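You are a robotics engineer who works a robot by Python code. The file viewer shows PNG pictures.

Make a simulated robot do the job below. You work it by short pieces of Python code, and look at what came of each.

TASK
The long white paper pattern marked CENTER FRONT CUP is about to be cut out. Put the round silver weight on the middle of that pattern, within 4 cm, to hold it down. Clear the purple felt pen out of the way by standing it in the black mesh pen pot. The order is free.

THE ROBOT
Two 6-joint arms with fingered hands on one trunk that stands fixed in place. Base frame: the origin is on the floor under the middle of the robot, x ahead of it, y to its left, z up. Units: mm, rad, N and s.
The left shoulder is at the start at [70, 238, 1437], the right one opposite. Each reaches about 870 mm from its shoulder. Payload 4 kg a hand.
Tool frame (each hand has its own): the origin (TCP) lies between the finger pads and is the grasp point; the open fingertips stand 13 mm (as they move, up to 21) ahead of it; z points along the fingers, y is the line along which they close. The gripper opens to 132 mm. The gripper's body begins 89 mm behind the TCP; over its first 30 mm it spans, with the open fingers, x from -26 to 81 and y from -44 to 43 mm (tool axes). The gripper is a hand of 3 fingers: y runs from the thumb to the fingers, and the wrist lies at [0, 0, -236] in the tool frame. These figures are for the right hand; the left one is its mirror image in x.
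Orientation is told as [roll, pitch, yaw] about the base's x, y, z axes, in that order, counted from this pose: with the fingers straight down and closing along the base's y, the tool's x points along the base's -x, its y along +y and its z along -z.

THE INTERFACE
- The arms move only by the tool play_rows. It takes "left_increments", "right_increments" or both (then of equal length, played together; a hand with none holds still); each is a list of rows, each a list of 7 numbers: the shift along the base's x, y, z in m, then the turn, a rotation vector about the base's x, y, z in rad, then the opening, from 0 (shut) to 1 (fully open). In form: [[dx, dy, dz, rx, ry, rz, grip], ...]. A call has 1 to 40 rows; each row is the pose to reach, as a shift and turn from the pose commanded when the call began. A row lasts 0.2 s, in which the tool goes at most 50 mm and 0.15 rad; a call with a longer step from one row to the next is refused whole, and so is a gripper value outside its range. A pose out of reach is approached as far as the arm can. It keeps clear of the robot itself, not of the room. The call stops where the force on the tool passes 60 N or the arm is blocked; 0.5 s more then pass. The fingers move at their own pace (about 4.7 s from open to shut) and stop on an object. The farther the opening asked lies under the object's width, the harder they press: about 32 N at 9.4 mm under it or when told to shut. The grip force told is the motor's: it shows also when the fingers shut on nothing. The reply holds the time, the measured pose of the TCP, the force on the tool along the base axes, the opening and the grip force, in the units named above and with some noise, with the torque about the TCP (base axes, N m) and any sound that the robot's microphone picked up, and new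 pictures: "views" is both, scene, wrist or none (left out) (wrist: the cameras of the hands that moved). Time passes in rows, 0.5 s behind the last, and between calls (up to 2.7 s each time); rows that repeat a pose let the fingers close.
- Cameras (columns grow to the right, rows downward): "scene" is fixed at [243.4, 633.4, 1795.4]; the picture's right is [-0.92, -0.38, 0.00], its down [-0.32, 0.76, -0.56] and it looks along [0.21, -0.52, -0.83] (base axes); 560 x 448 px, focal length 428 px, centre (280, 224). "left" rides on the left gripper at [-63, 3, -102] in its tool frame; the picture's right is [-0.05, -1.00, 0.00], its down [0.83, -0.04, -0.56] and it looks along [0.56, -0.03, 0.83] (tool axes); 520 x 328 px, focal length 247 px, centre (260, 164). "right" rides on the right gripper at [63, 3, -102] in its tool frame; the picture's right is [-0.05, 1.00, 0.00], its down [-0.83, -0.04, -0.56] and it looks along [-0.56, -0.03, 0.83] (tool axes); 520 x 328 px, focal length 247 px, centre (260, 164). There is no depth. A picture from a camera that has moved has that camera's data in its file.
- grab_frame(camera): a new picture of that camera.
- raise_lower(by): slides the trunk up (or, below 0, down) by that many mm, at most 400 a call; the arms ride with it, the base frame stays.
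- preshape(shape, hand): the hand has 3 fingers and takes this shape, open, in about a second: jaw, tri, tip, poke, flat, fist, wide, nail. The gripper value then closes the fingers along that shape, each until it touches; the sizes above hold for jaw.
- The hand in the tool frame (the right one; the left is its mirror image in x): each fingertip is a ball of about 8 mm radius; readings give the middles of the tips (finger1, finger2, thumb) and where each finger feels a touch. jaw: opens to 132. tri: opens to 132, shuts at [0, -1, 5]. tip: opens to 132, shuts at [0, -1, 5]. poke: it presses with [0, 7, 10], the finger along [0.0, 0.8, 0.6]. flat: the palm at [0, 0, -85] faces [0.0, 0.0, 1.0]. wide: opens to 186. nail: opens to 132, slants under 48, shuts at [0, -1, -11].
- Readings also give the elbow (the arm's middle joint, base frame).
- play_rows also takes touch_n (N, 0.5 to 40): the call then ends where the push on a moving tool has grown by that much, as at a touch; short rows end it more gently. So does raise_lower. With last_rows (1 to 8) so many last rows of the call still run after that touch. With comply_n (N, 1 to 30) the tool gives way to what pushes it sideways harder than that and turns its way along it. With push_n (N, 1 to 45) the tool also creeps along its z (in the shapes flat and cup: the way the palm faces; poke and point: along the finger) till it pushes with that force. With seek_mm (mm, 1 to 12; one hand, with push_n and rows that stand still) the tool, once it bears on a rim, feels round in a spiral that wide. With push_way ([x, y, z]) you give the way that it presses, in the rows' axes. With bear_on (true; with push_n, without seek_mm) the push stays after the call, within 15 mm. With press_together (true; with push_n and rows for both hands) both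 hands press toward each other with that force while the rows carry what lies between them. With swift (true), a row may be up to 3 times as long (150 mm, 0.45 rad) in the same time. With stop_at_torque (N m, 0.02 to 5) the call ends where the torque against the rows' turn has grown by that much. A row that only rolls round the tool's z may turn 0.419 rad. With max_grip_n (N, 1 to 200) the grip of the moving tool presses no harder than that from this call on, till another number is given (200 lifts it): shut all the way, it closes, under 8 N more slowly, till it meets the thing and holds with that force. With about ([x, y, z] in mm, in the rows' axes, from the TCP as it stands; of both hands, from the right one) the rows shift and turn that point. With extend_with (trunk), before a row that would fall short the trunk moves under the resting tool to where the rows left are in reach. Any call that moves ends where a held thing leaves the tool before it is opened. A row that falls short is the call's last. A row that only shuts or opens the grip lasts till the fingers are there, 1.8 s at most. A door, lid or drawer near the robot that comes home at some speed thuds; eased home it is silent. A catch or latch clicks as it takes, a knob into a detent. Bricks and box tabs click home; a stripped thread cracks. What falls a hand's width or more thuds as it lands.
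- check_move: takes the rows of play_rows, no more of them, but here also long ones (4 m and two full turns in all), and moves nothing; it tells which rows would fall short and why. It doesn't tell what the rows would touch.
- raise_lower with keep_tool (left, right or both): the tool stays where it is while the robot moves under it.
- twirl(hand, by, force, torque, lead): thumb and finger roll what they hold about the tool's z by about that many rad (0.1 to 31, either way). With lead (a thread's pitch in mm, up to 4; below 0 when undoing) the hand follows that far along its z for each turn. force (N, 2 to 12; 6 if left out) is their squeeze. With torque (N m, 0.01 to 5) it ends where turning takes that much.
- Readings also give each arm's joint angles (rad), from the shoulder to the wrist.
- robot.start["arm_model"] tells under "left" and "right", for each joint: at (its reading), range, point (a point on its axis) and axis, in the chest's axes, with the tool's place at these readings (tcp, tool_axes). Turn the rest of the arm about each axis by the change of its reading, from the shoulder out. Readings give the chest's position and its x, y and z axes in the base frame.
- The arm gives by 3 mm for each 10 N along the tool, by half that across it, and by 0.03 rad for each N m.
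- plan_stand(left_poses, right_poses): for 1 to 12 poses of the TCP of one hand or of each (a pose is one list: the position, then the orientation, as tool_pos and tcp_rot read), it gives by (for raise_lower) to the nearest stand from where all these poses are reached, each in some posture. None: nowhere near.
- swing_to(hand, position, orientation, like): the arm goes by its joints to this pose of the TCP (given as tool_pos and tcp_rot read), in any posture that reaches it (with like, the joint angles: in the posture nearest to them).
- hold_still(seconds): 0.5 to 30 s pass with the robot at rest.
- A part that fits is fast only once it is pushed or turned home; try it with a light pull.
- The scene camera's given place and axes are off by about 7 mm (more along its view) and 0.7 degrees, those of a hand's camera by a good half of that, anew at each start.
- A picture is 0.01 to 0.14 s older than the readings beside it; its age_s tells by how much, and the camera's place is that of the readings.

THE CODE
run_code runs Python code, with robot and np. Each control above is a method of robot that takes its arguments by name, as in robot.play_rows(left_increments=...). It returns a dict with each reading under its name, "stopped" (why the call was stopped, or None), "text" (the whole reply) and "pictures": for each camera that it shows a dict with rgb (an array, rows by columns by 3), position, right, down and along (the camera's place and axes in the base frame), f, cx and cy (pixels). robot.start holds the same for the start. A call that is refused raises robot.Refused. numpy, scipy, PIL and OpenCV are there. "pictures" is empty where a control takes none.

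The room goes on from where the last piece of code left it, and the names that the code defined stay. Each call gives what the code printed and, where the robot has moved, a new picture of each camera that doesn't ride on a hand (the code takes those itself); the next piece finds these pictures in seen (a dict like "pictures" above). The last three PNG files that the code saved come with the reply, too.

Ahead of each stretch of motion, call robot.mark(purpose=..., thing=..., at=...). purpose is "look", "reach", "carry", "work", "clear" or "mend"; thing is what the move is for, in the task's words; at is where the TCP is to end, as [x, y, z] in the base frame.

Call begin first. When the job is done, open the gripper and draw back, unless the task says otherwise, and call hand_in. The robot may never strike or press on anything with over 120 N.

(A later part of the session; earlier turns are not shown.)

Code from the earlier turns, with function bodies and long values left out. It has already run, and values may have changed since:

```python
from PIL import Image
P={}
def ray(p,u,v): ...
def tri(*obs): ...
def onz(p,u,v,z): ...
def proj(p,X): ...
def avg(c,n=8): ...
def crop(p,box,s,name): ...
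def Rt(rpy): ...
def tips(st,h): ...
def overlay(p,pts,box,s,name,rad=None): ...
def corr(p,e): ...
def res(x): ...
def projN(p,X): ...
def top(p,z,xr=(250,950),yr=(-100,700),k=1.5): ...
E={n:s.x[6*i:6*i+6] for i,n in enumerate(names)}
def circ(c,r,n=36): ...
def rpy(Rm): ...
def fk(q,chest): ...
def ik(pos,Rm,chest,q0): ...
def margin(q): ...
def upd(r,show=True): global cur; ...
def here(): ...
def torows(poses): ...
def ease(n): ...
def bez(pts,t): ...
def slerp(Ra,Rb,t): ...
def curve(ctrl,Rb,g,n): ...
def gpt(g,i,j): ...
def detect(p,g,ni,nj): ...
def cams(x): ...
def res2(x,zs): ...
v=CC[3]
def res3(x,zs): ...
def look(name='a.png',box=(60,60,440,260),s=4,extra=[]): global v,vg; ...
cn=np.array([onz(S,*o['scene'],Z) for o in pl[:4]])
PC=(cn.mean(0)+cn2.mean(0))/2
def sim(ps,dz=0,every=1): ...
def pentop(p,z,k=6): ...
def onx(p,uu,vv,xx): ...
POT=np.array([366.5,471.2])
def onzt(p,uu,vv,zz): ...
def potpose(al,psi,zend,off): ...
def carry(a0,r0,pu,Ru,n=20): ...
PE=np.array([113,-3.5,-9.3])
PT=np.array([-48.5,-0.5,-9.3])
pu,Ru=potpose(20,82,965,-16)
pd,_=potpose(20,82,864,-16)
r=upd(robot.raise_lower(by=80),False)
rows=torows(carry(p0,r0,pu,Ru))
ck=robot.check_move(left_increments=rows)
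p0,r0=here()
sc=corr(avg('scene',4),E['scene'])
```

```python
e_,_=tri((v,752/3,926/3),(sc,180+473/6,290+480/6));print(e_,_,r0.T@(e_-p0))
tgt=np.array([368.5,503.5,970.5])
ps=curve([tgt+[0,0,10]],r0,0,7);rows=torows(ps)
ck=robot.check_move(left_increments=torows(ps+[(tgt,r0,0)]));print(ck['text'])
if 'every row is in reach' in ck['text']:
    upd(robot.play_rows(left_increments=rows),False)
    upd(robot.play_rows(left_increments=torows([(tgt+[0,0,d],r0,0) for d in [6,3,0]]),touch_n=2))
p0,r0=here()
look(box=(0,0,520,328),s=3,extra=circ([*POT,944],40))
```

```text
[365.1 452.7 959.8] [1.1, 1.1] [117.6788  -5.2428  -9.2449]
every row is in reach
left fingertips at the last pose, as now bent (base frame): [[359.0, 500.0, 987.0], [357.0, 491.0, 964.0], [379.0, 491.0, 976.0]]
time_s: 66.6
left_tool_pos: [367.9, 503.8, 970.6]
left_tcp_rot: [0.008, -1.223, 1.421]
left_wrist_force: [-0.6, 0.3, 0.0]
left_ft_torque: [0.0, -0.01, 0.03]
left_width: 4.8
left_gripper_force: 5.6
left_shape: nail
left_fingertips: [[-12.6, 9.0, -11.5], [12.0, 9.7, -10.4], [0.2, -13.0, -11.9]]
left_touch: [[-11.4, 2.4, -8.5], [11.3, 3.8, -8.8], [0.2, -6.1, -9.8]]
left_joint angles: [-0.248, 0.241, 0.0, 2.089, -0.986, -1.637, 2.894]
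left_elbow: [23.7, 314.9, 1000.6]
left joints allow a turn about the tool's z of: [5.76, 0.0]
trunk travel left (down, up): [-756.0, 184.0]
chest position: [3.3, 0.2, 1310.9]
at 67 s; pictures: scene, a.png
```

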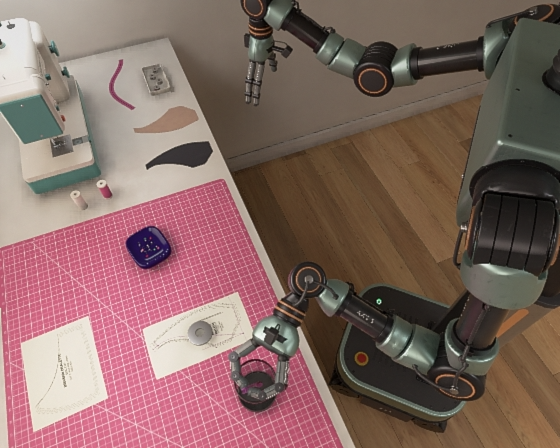

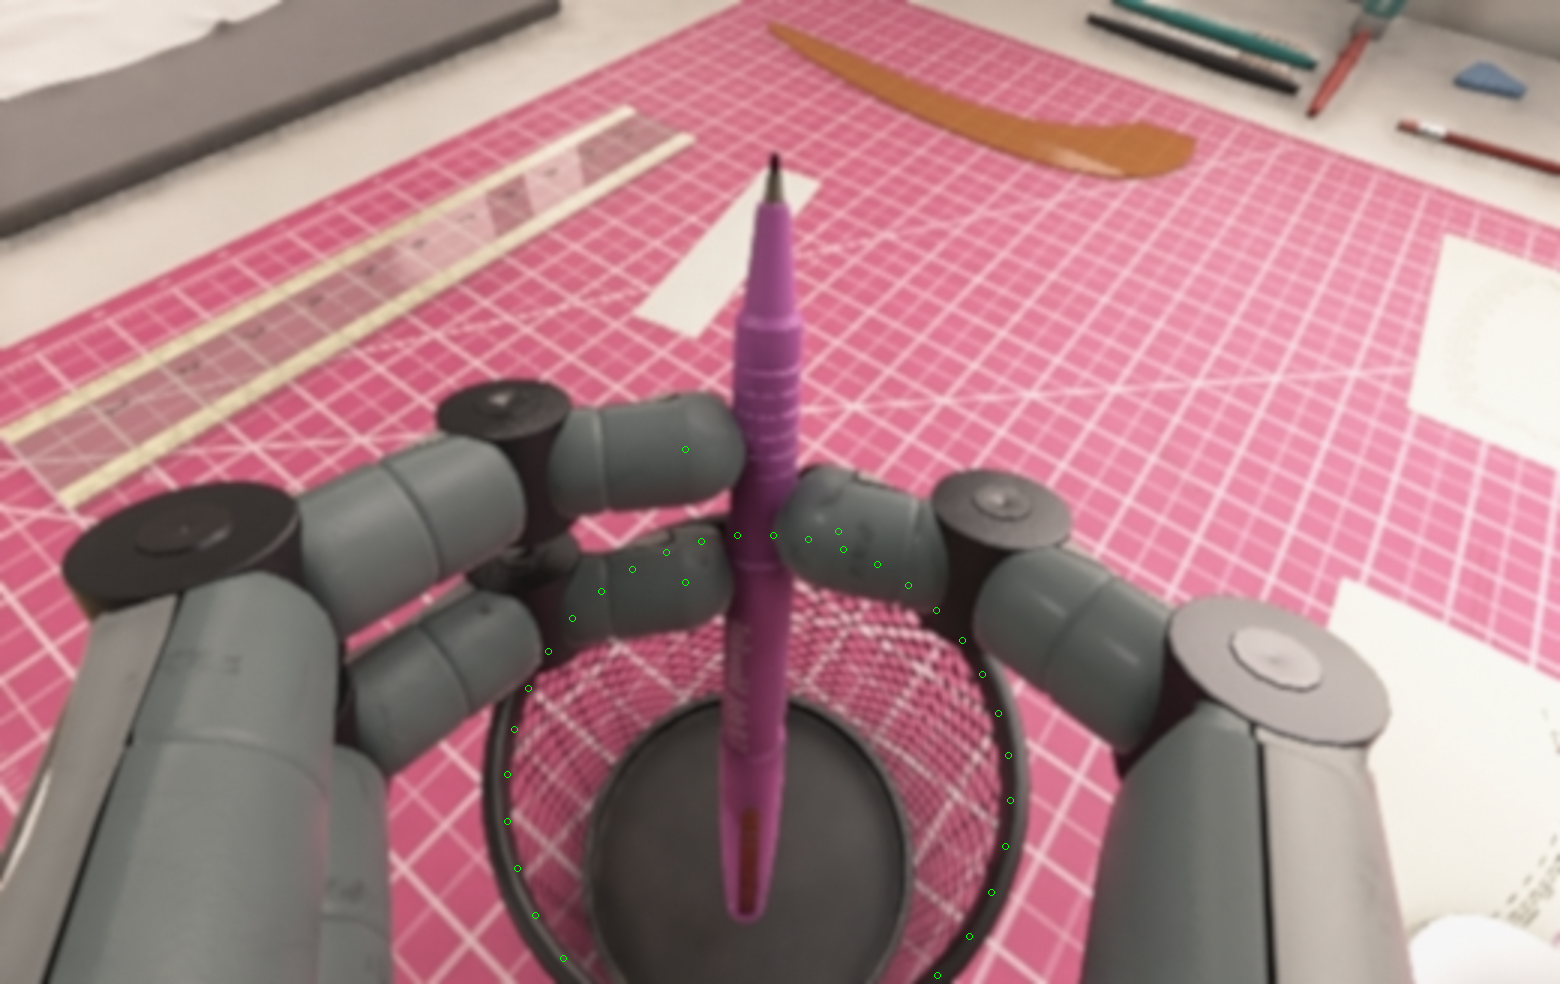

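```python
fin=np.array([430,440,1065.])
robot.mark(purpose='clear',thing='purple felt pen',at=[float(a) for a in fin])
upd(robot.play_rows(left_increments=[[0,0,0,0,0,0,16/132],[0,0,.002,0,0,0,24/132],[0,0,.005,0,0,0,32/132]]))
look(box=(0,0,520,328),s=3)
```

```text
time_s: 68.5
left_tool_pos: [369.4, 503.3, 974.1]
left_tcp_rot: [0.008, -1.223, 1.421]
left_wrist_force: [-0.7, 0.0, 0.5]
left_ft_torque: [0.01, 0.02, 0.03]
left_width: 30.7
left_gripper_force: 0.0
left_shape: nail
left_fingertips: [[-12.5, 24.3, -11.1], [11.6, 23.5, -11.5], [0.2, -25.5, -12.2]]
left_joint angles: [-0.244, 0.244, 0.0, 2.1, -0.984, -1.646, 2.882]
left_elbow: [22.8, 313.8, 1001.6]
left joints allow a turn about the tool's z of: [5.76, 0.0]
trunk travel left (down, up): [-756.0, 184.0]
chest position: [3.3, 0.2, 1310.9]
at 69 s; pictures: scene, a.png
```

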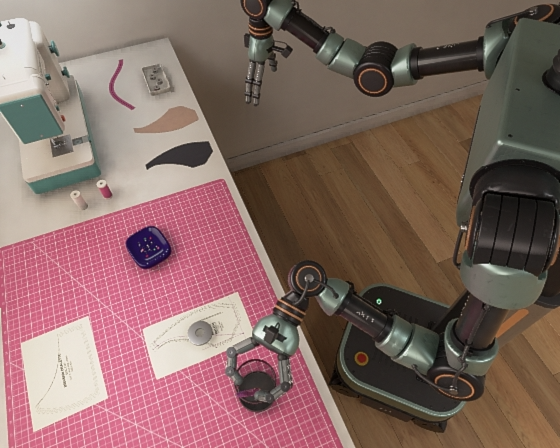

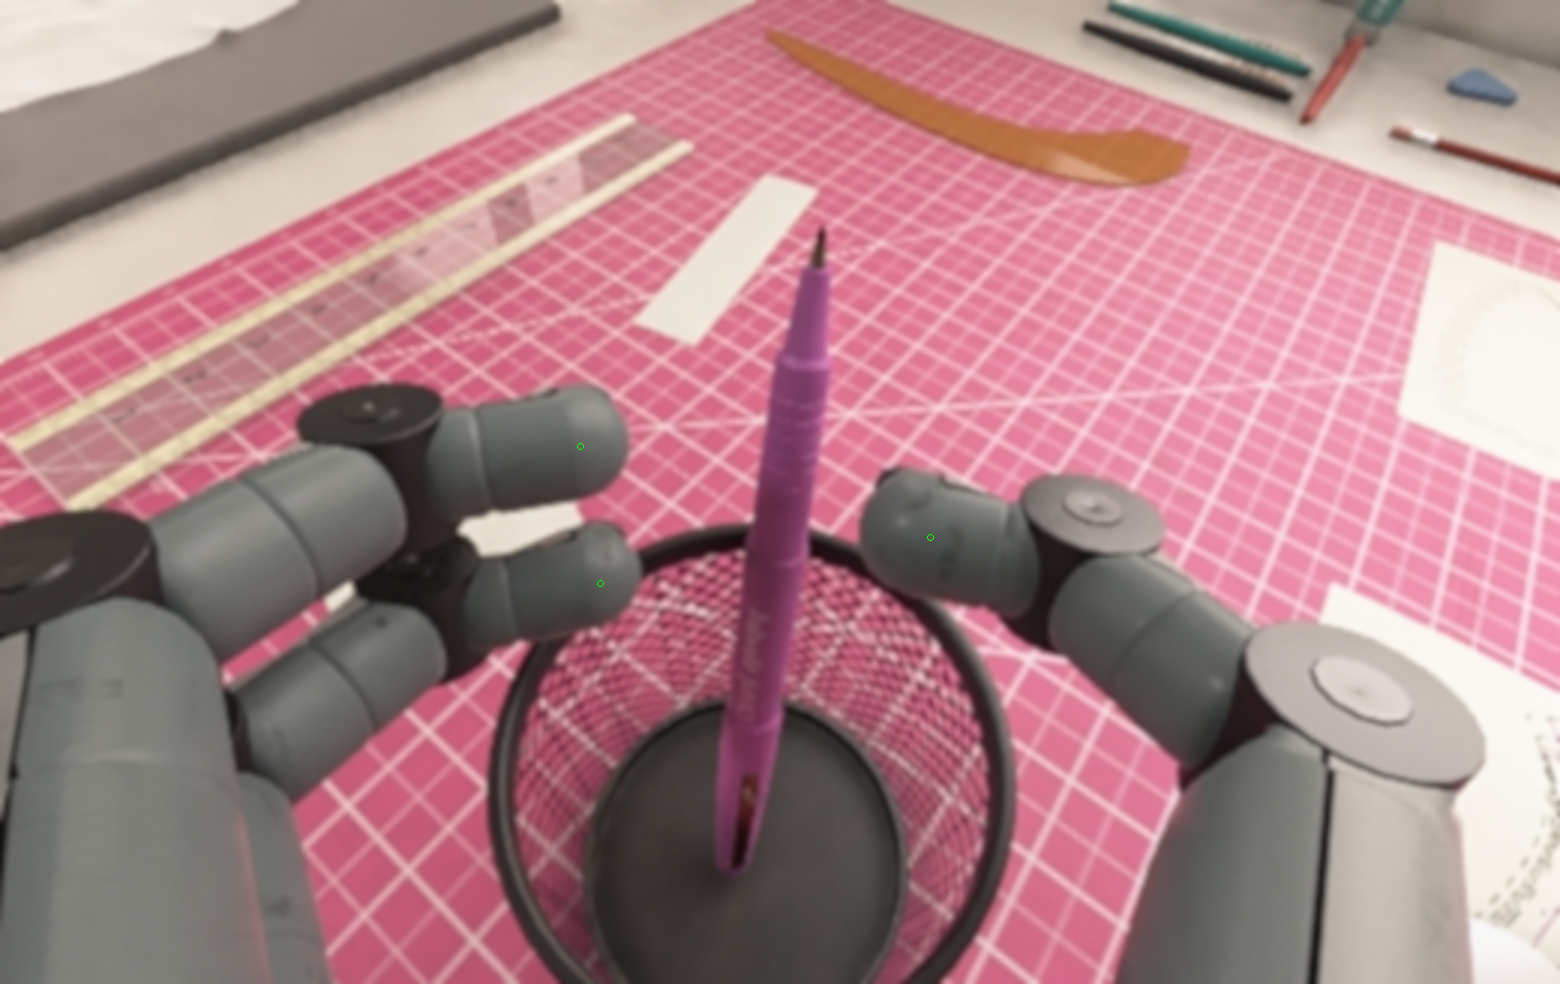

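```python
p0,r0=here();fin=np.array([440,415,1085.])
robot.mark(purpose='clear',thing='purple felt pen',at=[float(a) for a in fin])
ps=curve([p0+[-5,-45,55],fin],Rt([0,-1.1,1.15]),1,12);rows=torows(ps)
ck=robot.check_move(left_increments=rows);print(ck['text'])
if 'every row is in reach' in ck['text']:
    upd(robot.play_rows(left_increments=rows))
look(box=(0,0,520,328),s=3,extra=circ([*POT,946],41)+[PC+[0,0,8]])
sc=corr(avg('scene',6),E['scene']);overlay(sc,list(cn)+[PC+[0,0,8]],(0,160,320,448),4,'b.png')
Image.fromarray(np.clip(np.abs(sc['rgb'].astype(int)-P['scene']['rgb'])*3,0,255).astype(np.uint8)).resize((1120,896)).save('c.png')
```

```text
every row is in reach
left fingertips at the last pose, as now bent (base frame): [[415.0, 421.0, 1102.0], [411.0, 411.0, 1081.0], [457.0, 395.0, 1092.0]]
time_s: 71.2
left_tool_pos: [439.1, 416.3, 1087.4]
left_tcp_rot: [0.011, -1.104, 1.146]
left_wrist_force: [-0.7, 0.2, -0.2]
left_ft_torque: [0.0, 0.0, 0.0]
left_width: 131.9
left_gripper_force: 0.0
left_shape: nail
left_fingertips: [[-11.2, 73.6, 4.8], [12.4, 74.3, 5.3], [-0.5, -74.4, 3.7]]
left_joint angles: [0.023, -0.129, 0.0, 2.337, -1.054, -1.56, 2.224]
left_elbow: [106.6, 199.6, 994.9]
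left joints allow a turn about the tool's z of: [5.236, -0.698]
trunk travel left (down, up): [-756.0, 184.0]
chest position: [4.6, 0.2, 1309.8]
at 71 s; pictures: scene, a.png, b.png, c.png
```

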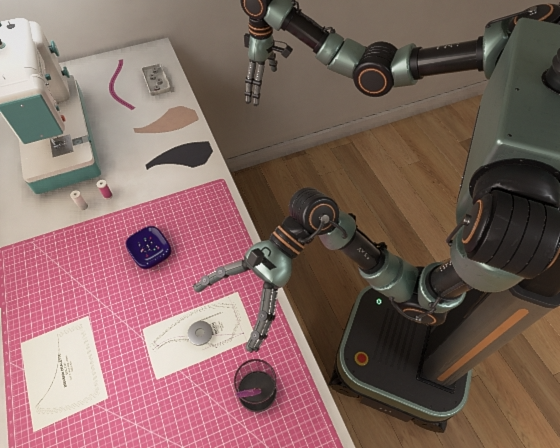

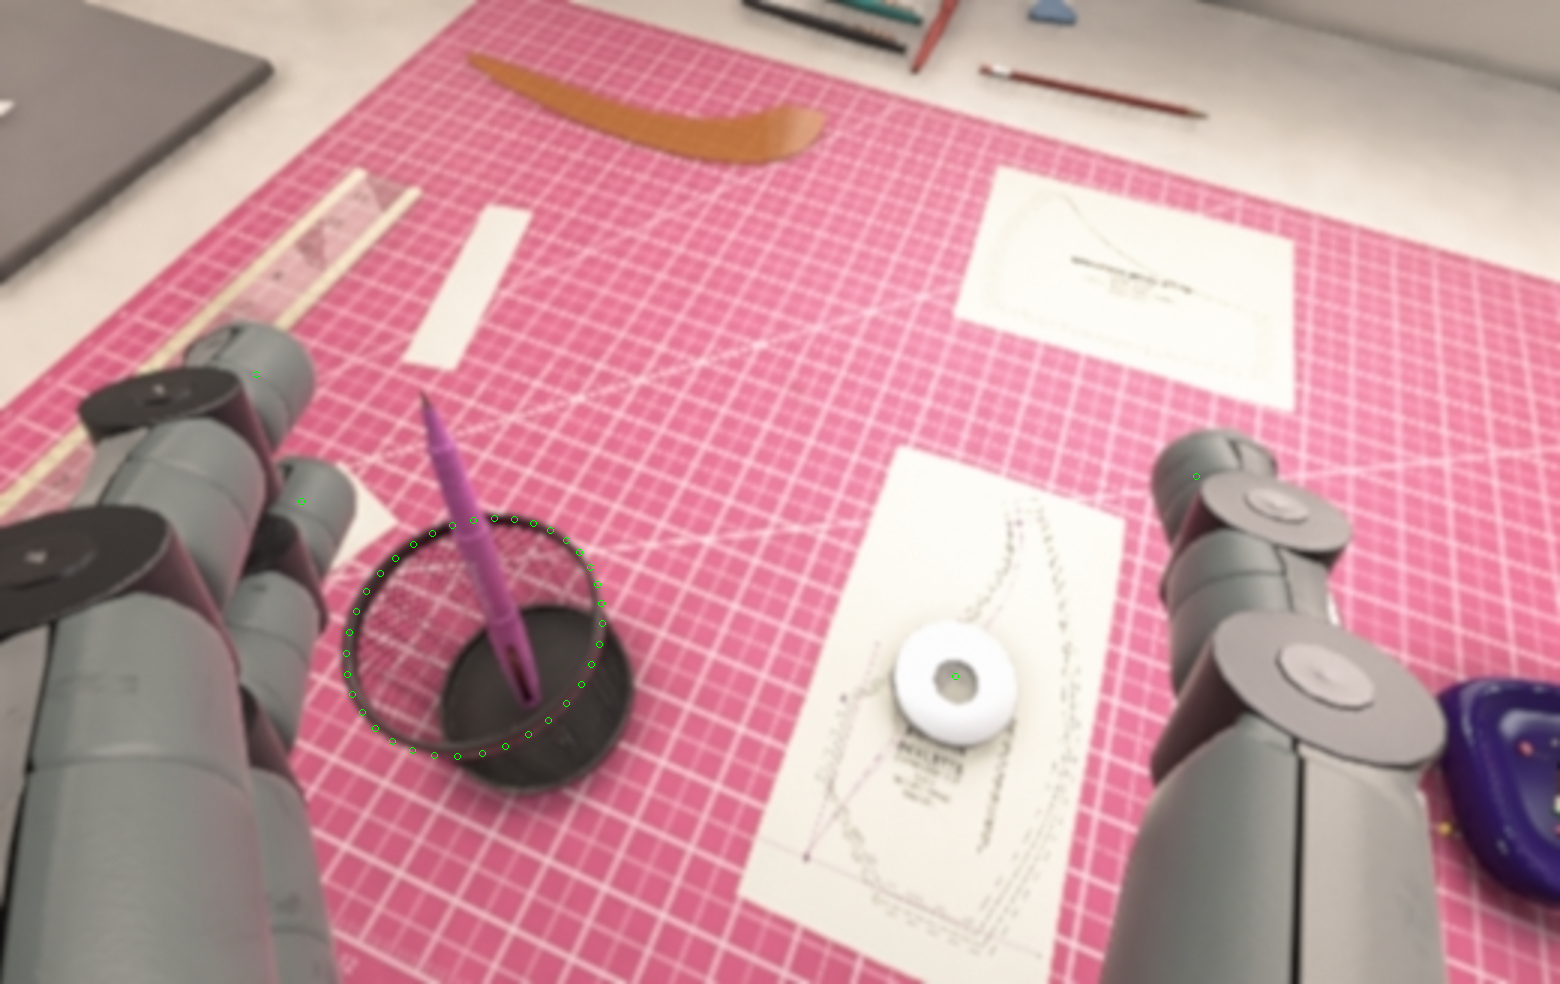

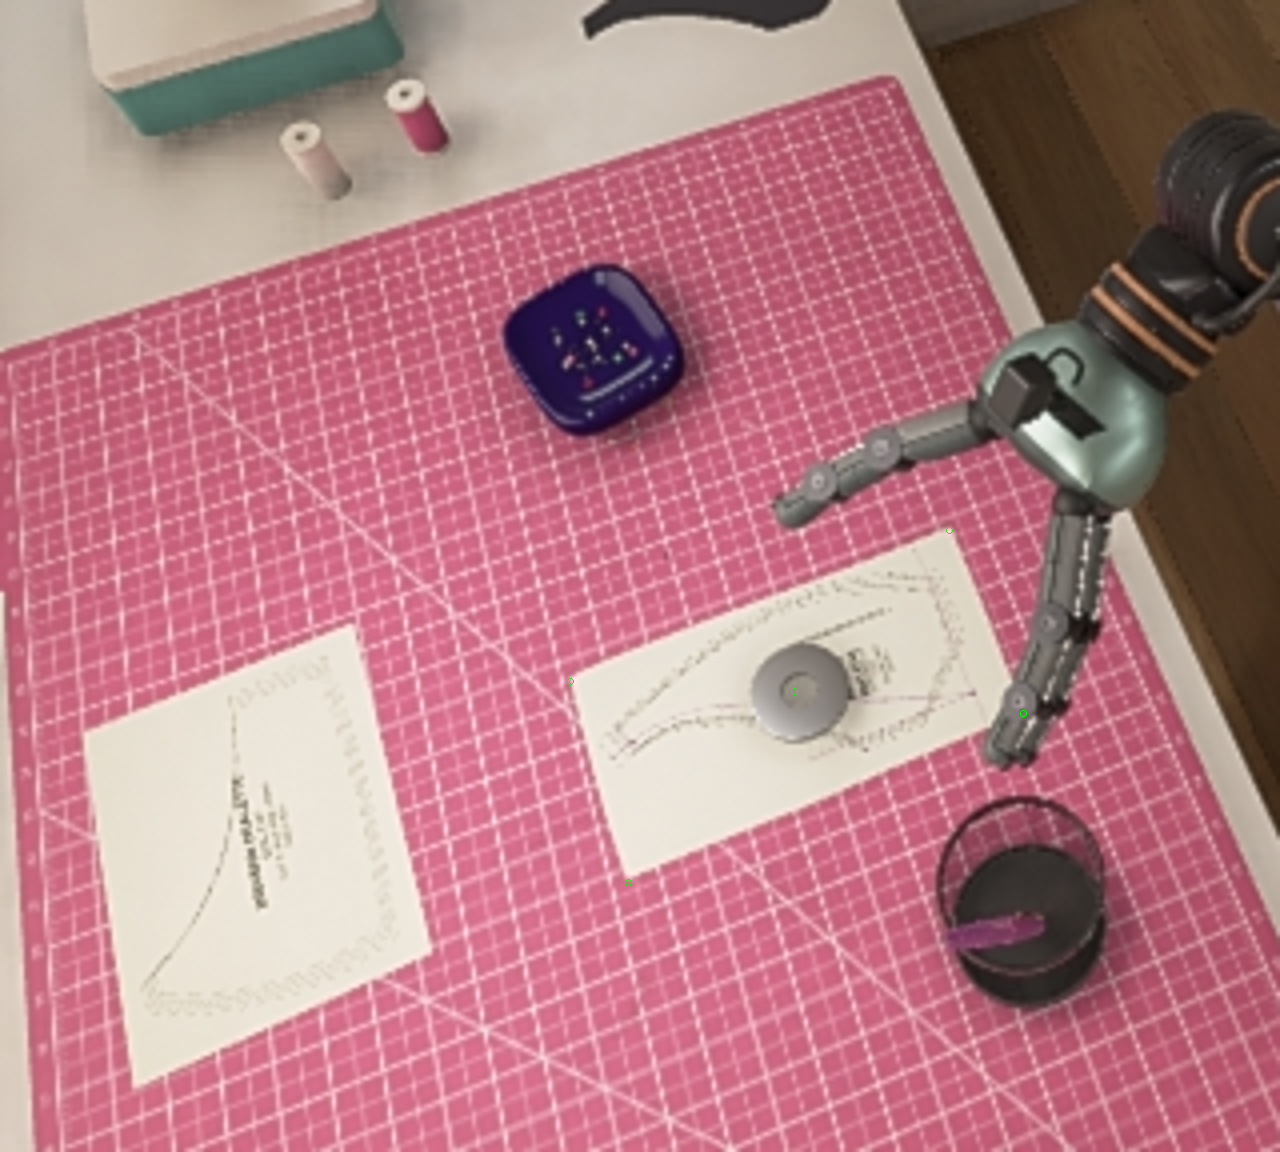

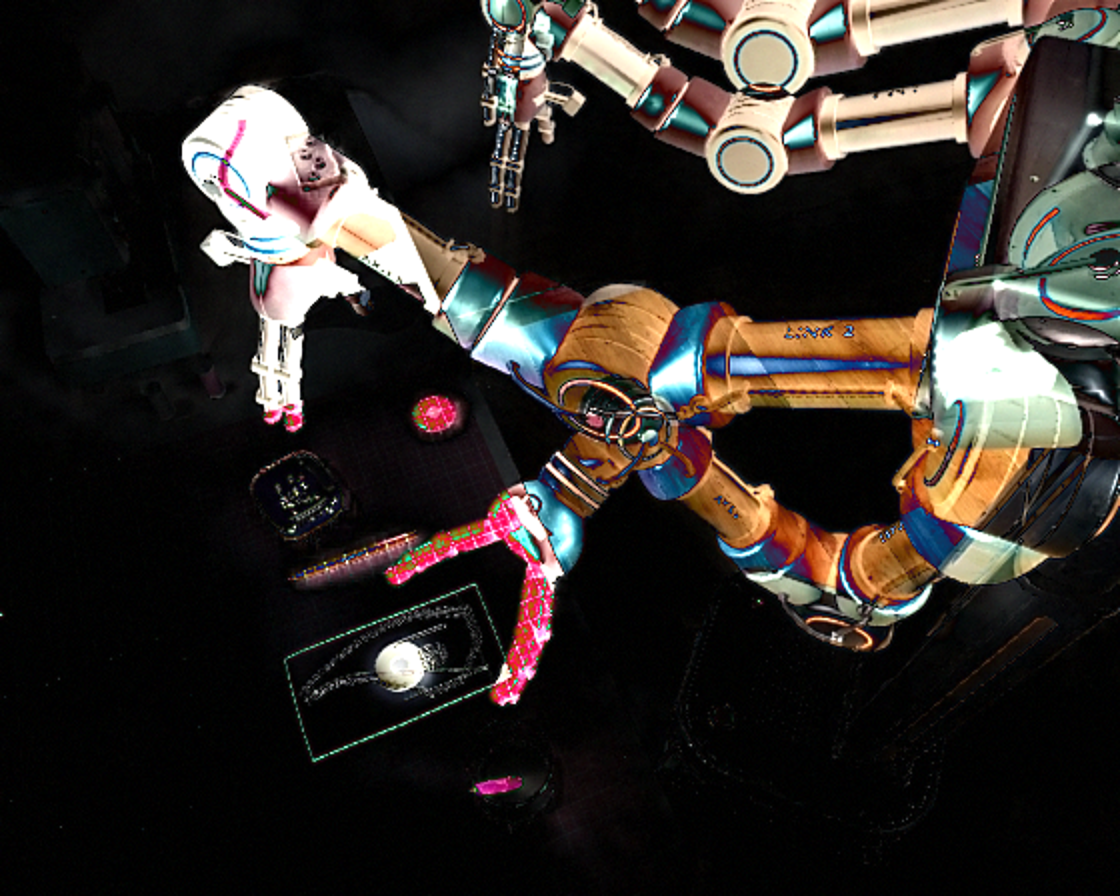

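Request:
hand_in()

```text
Handed in.
```

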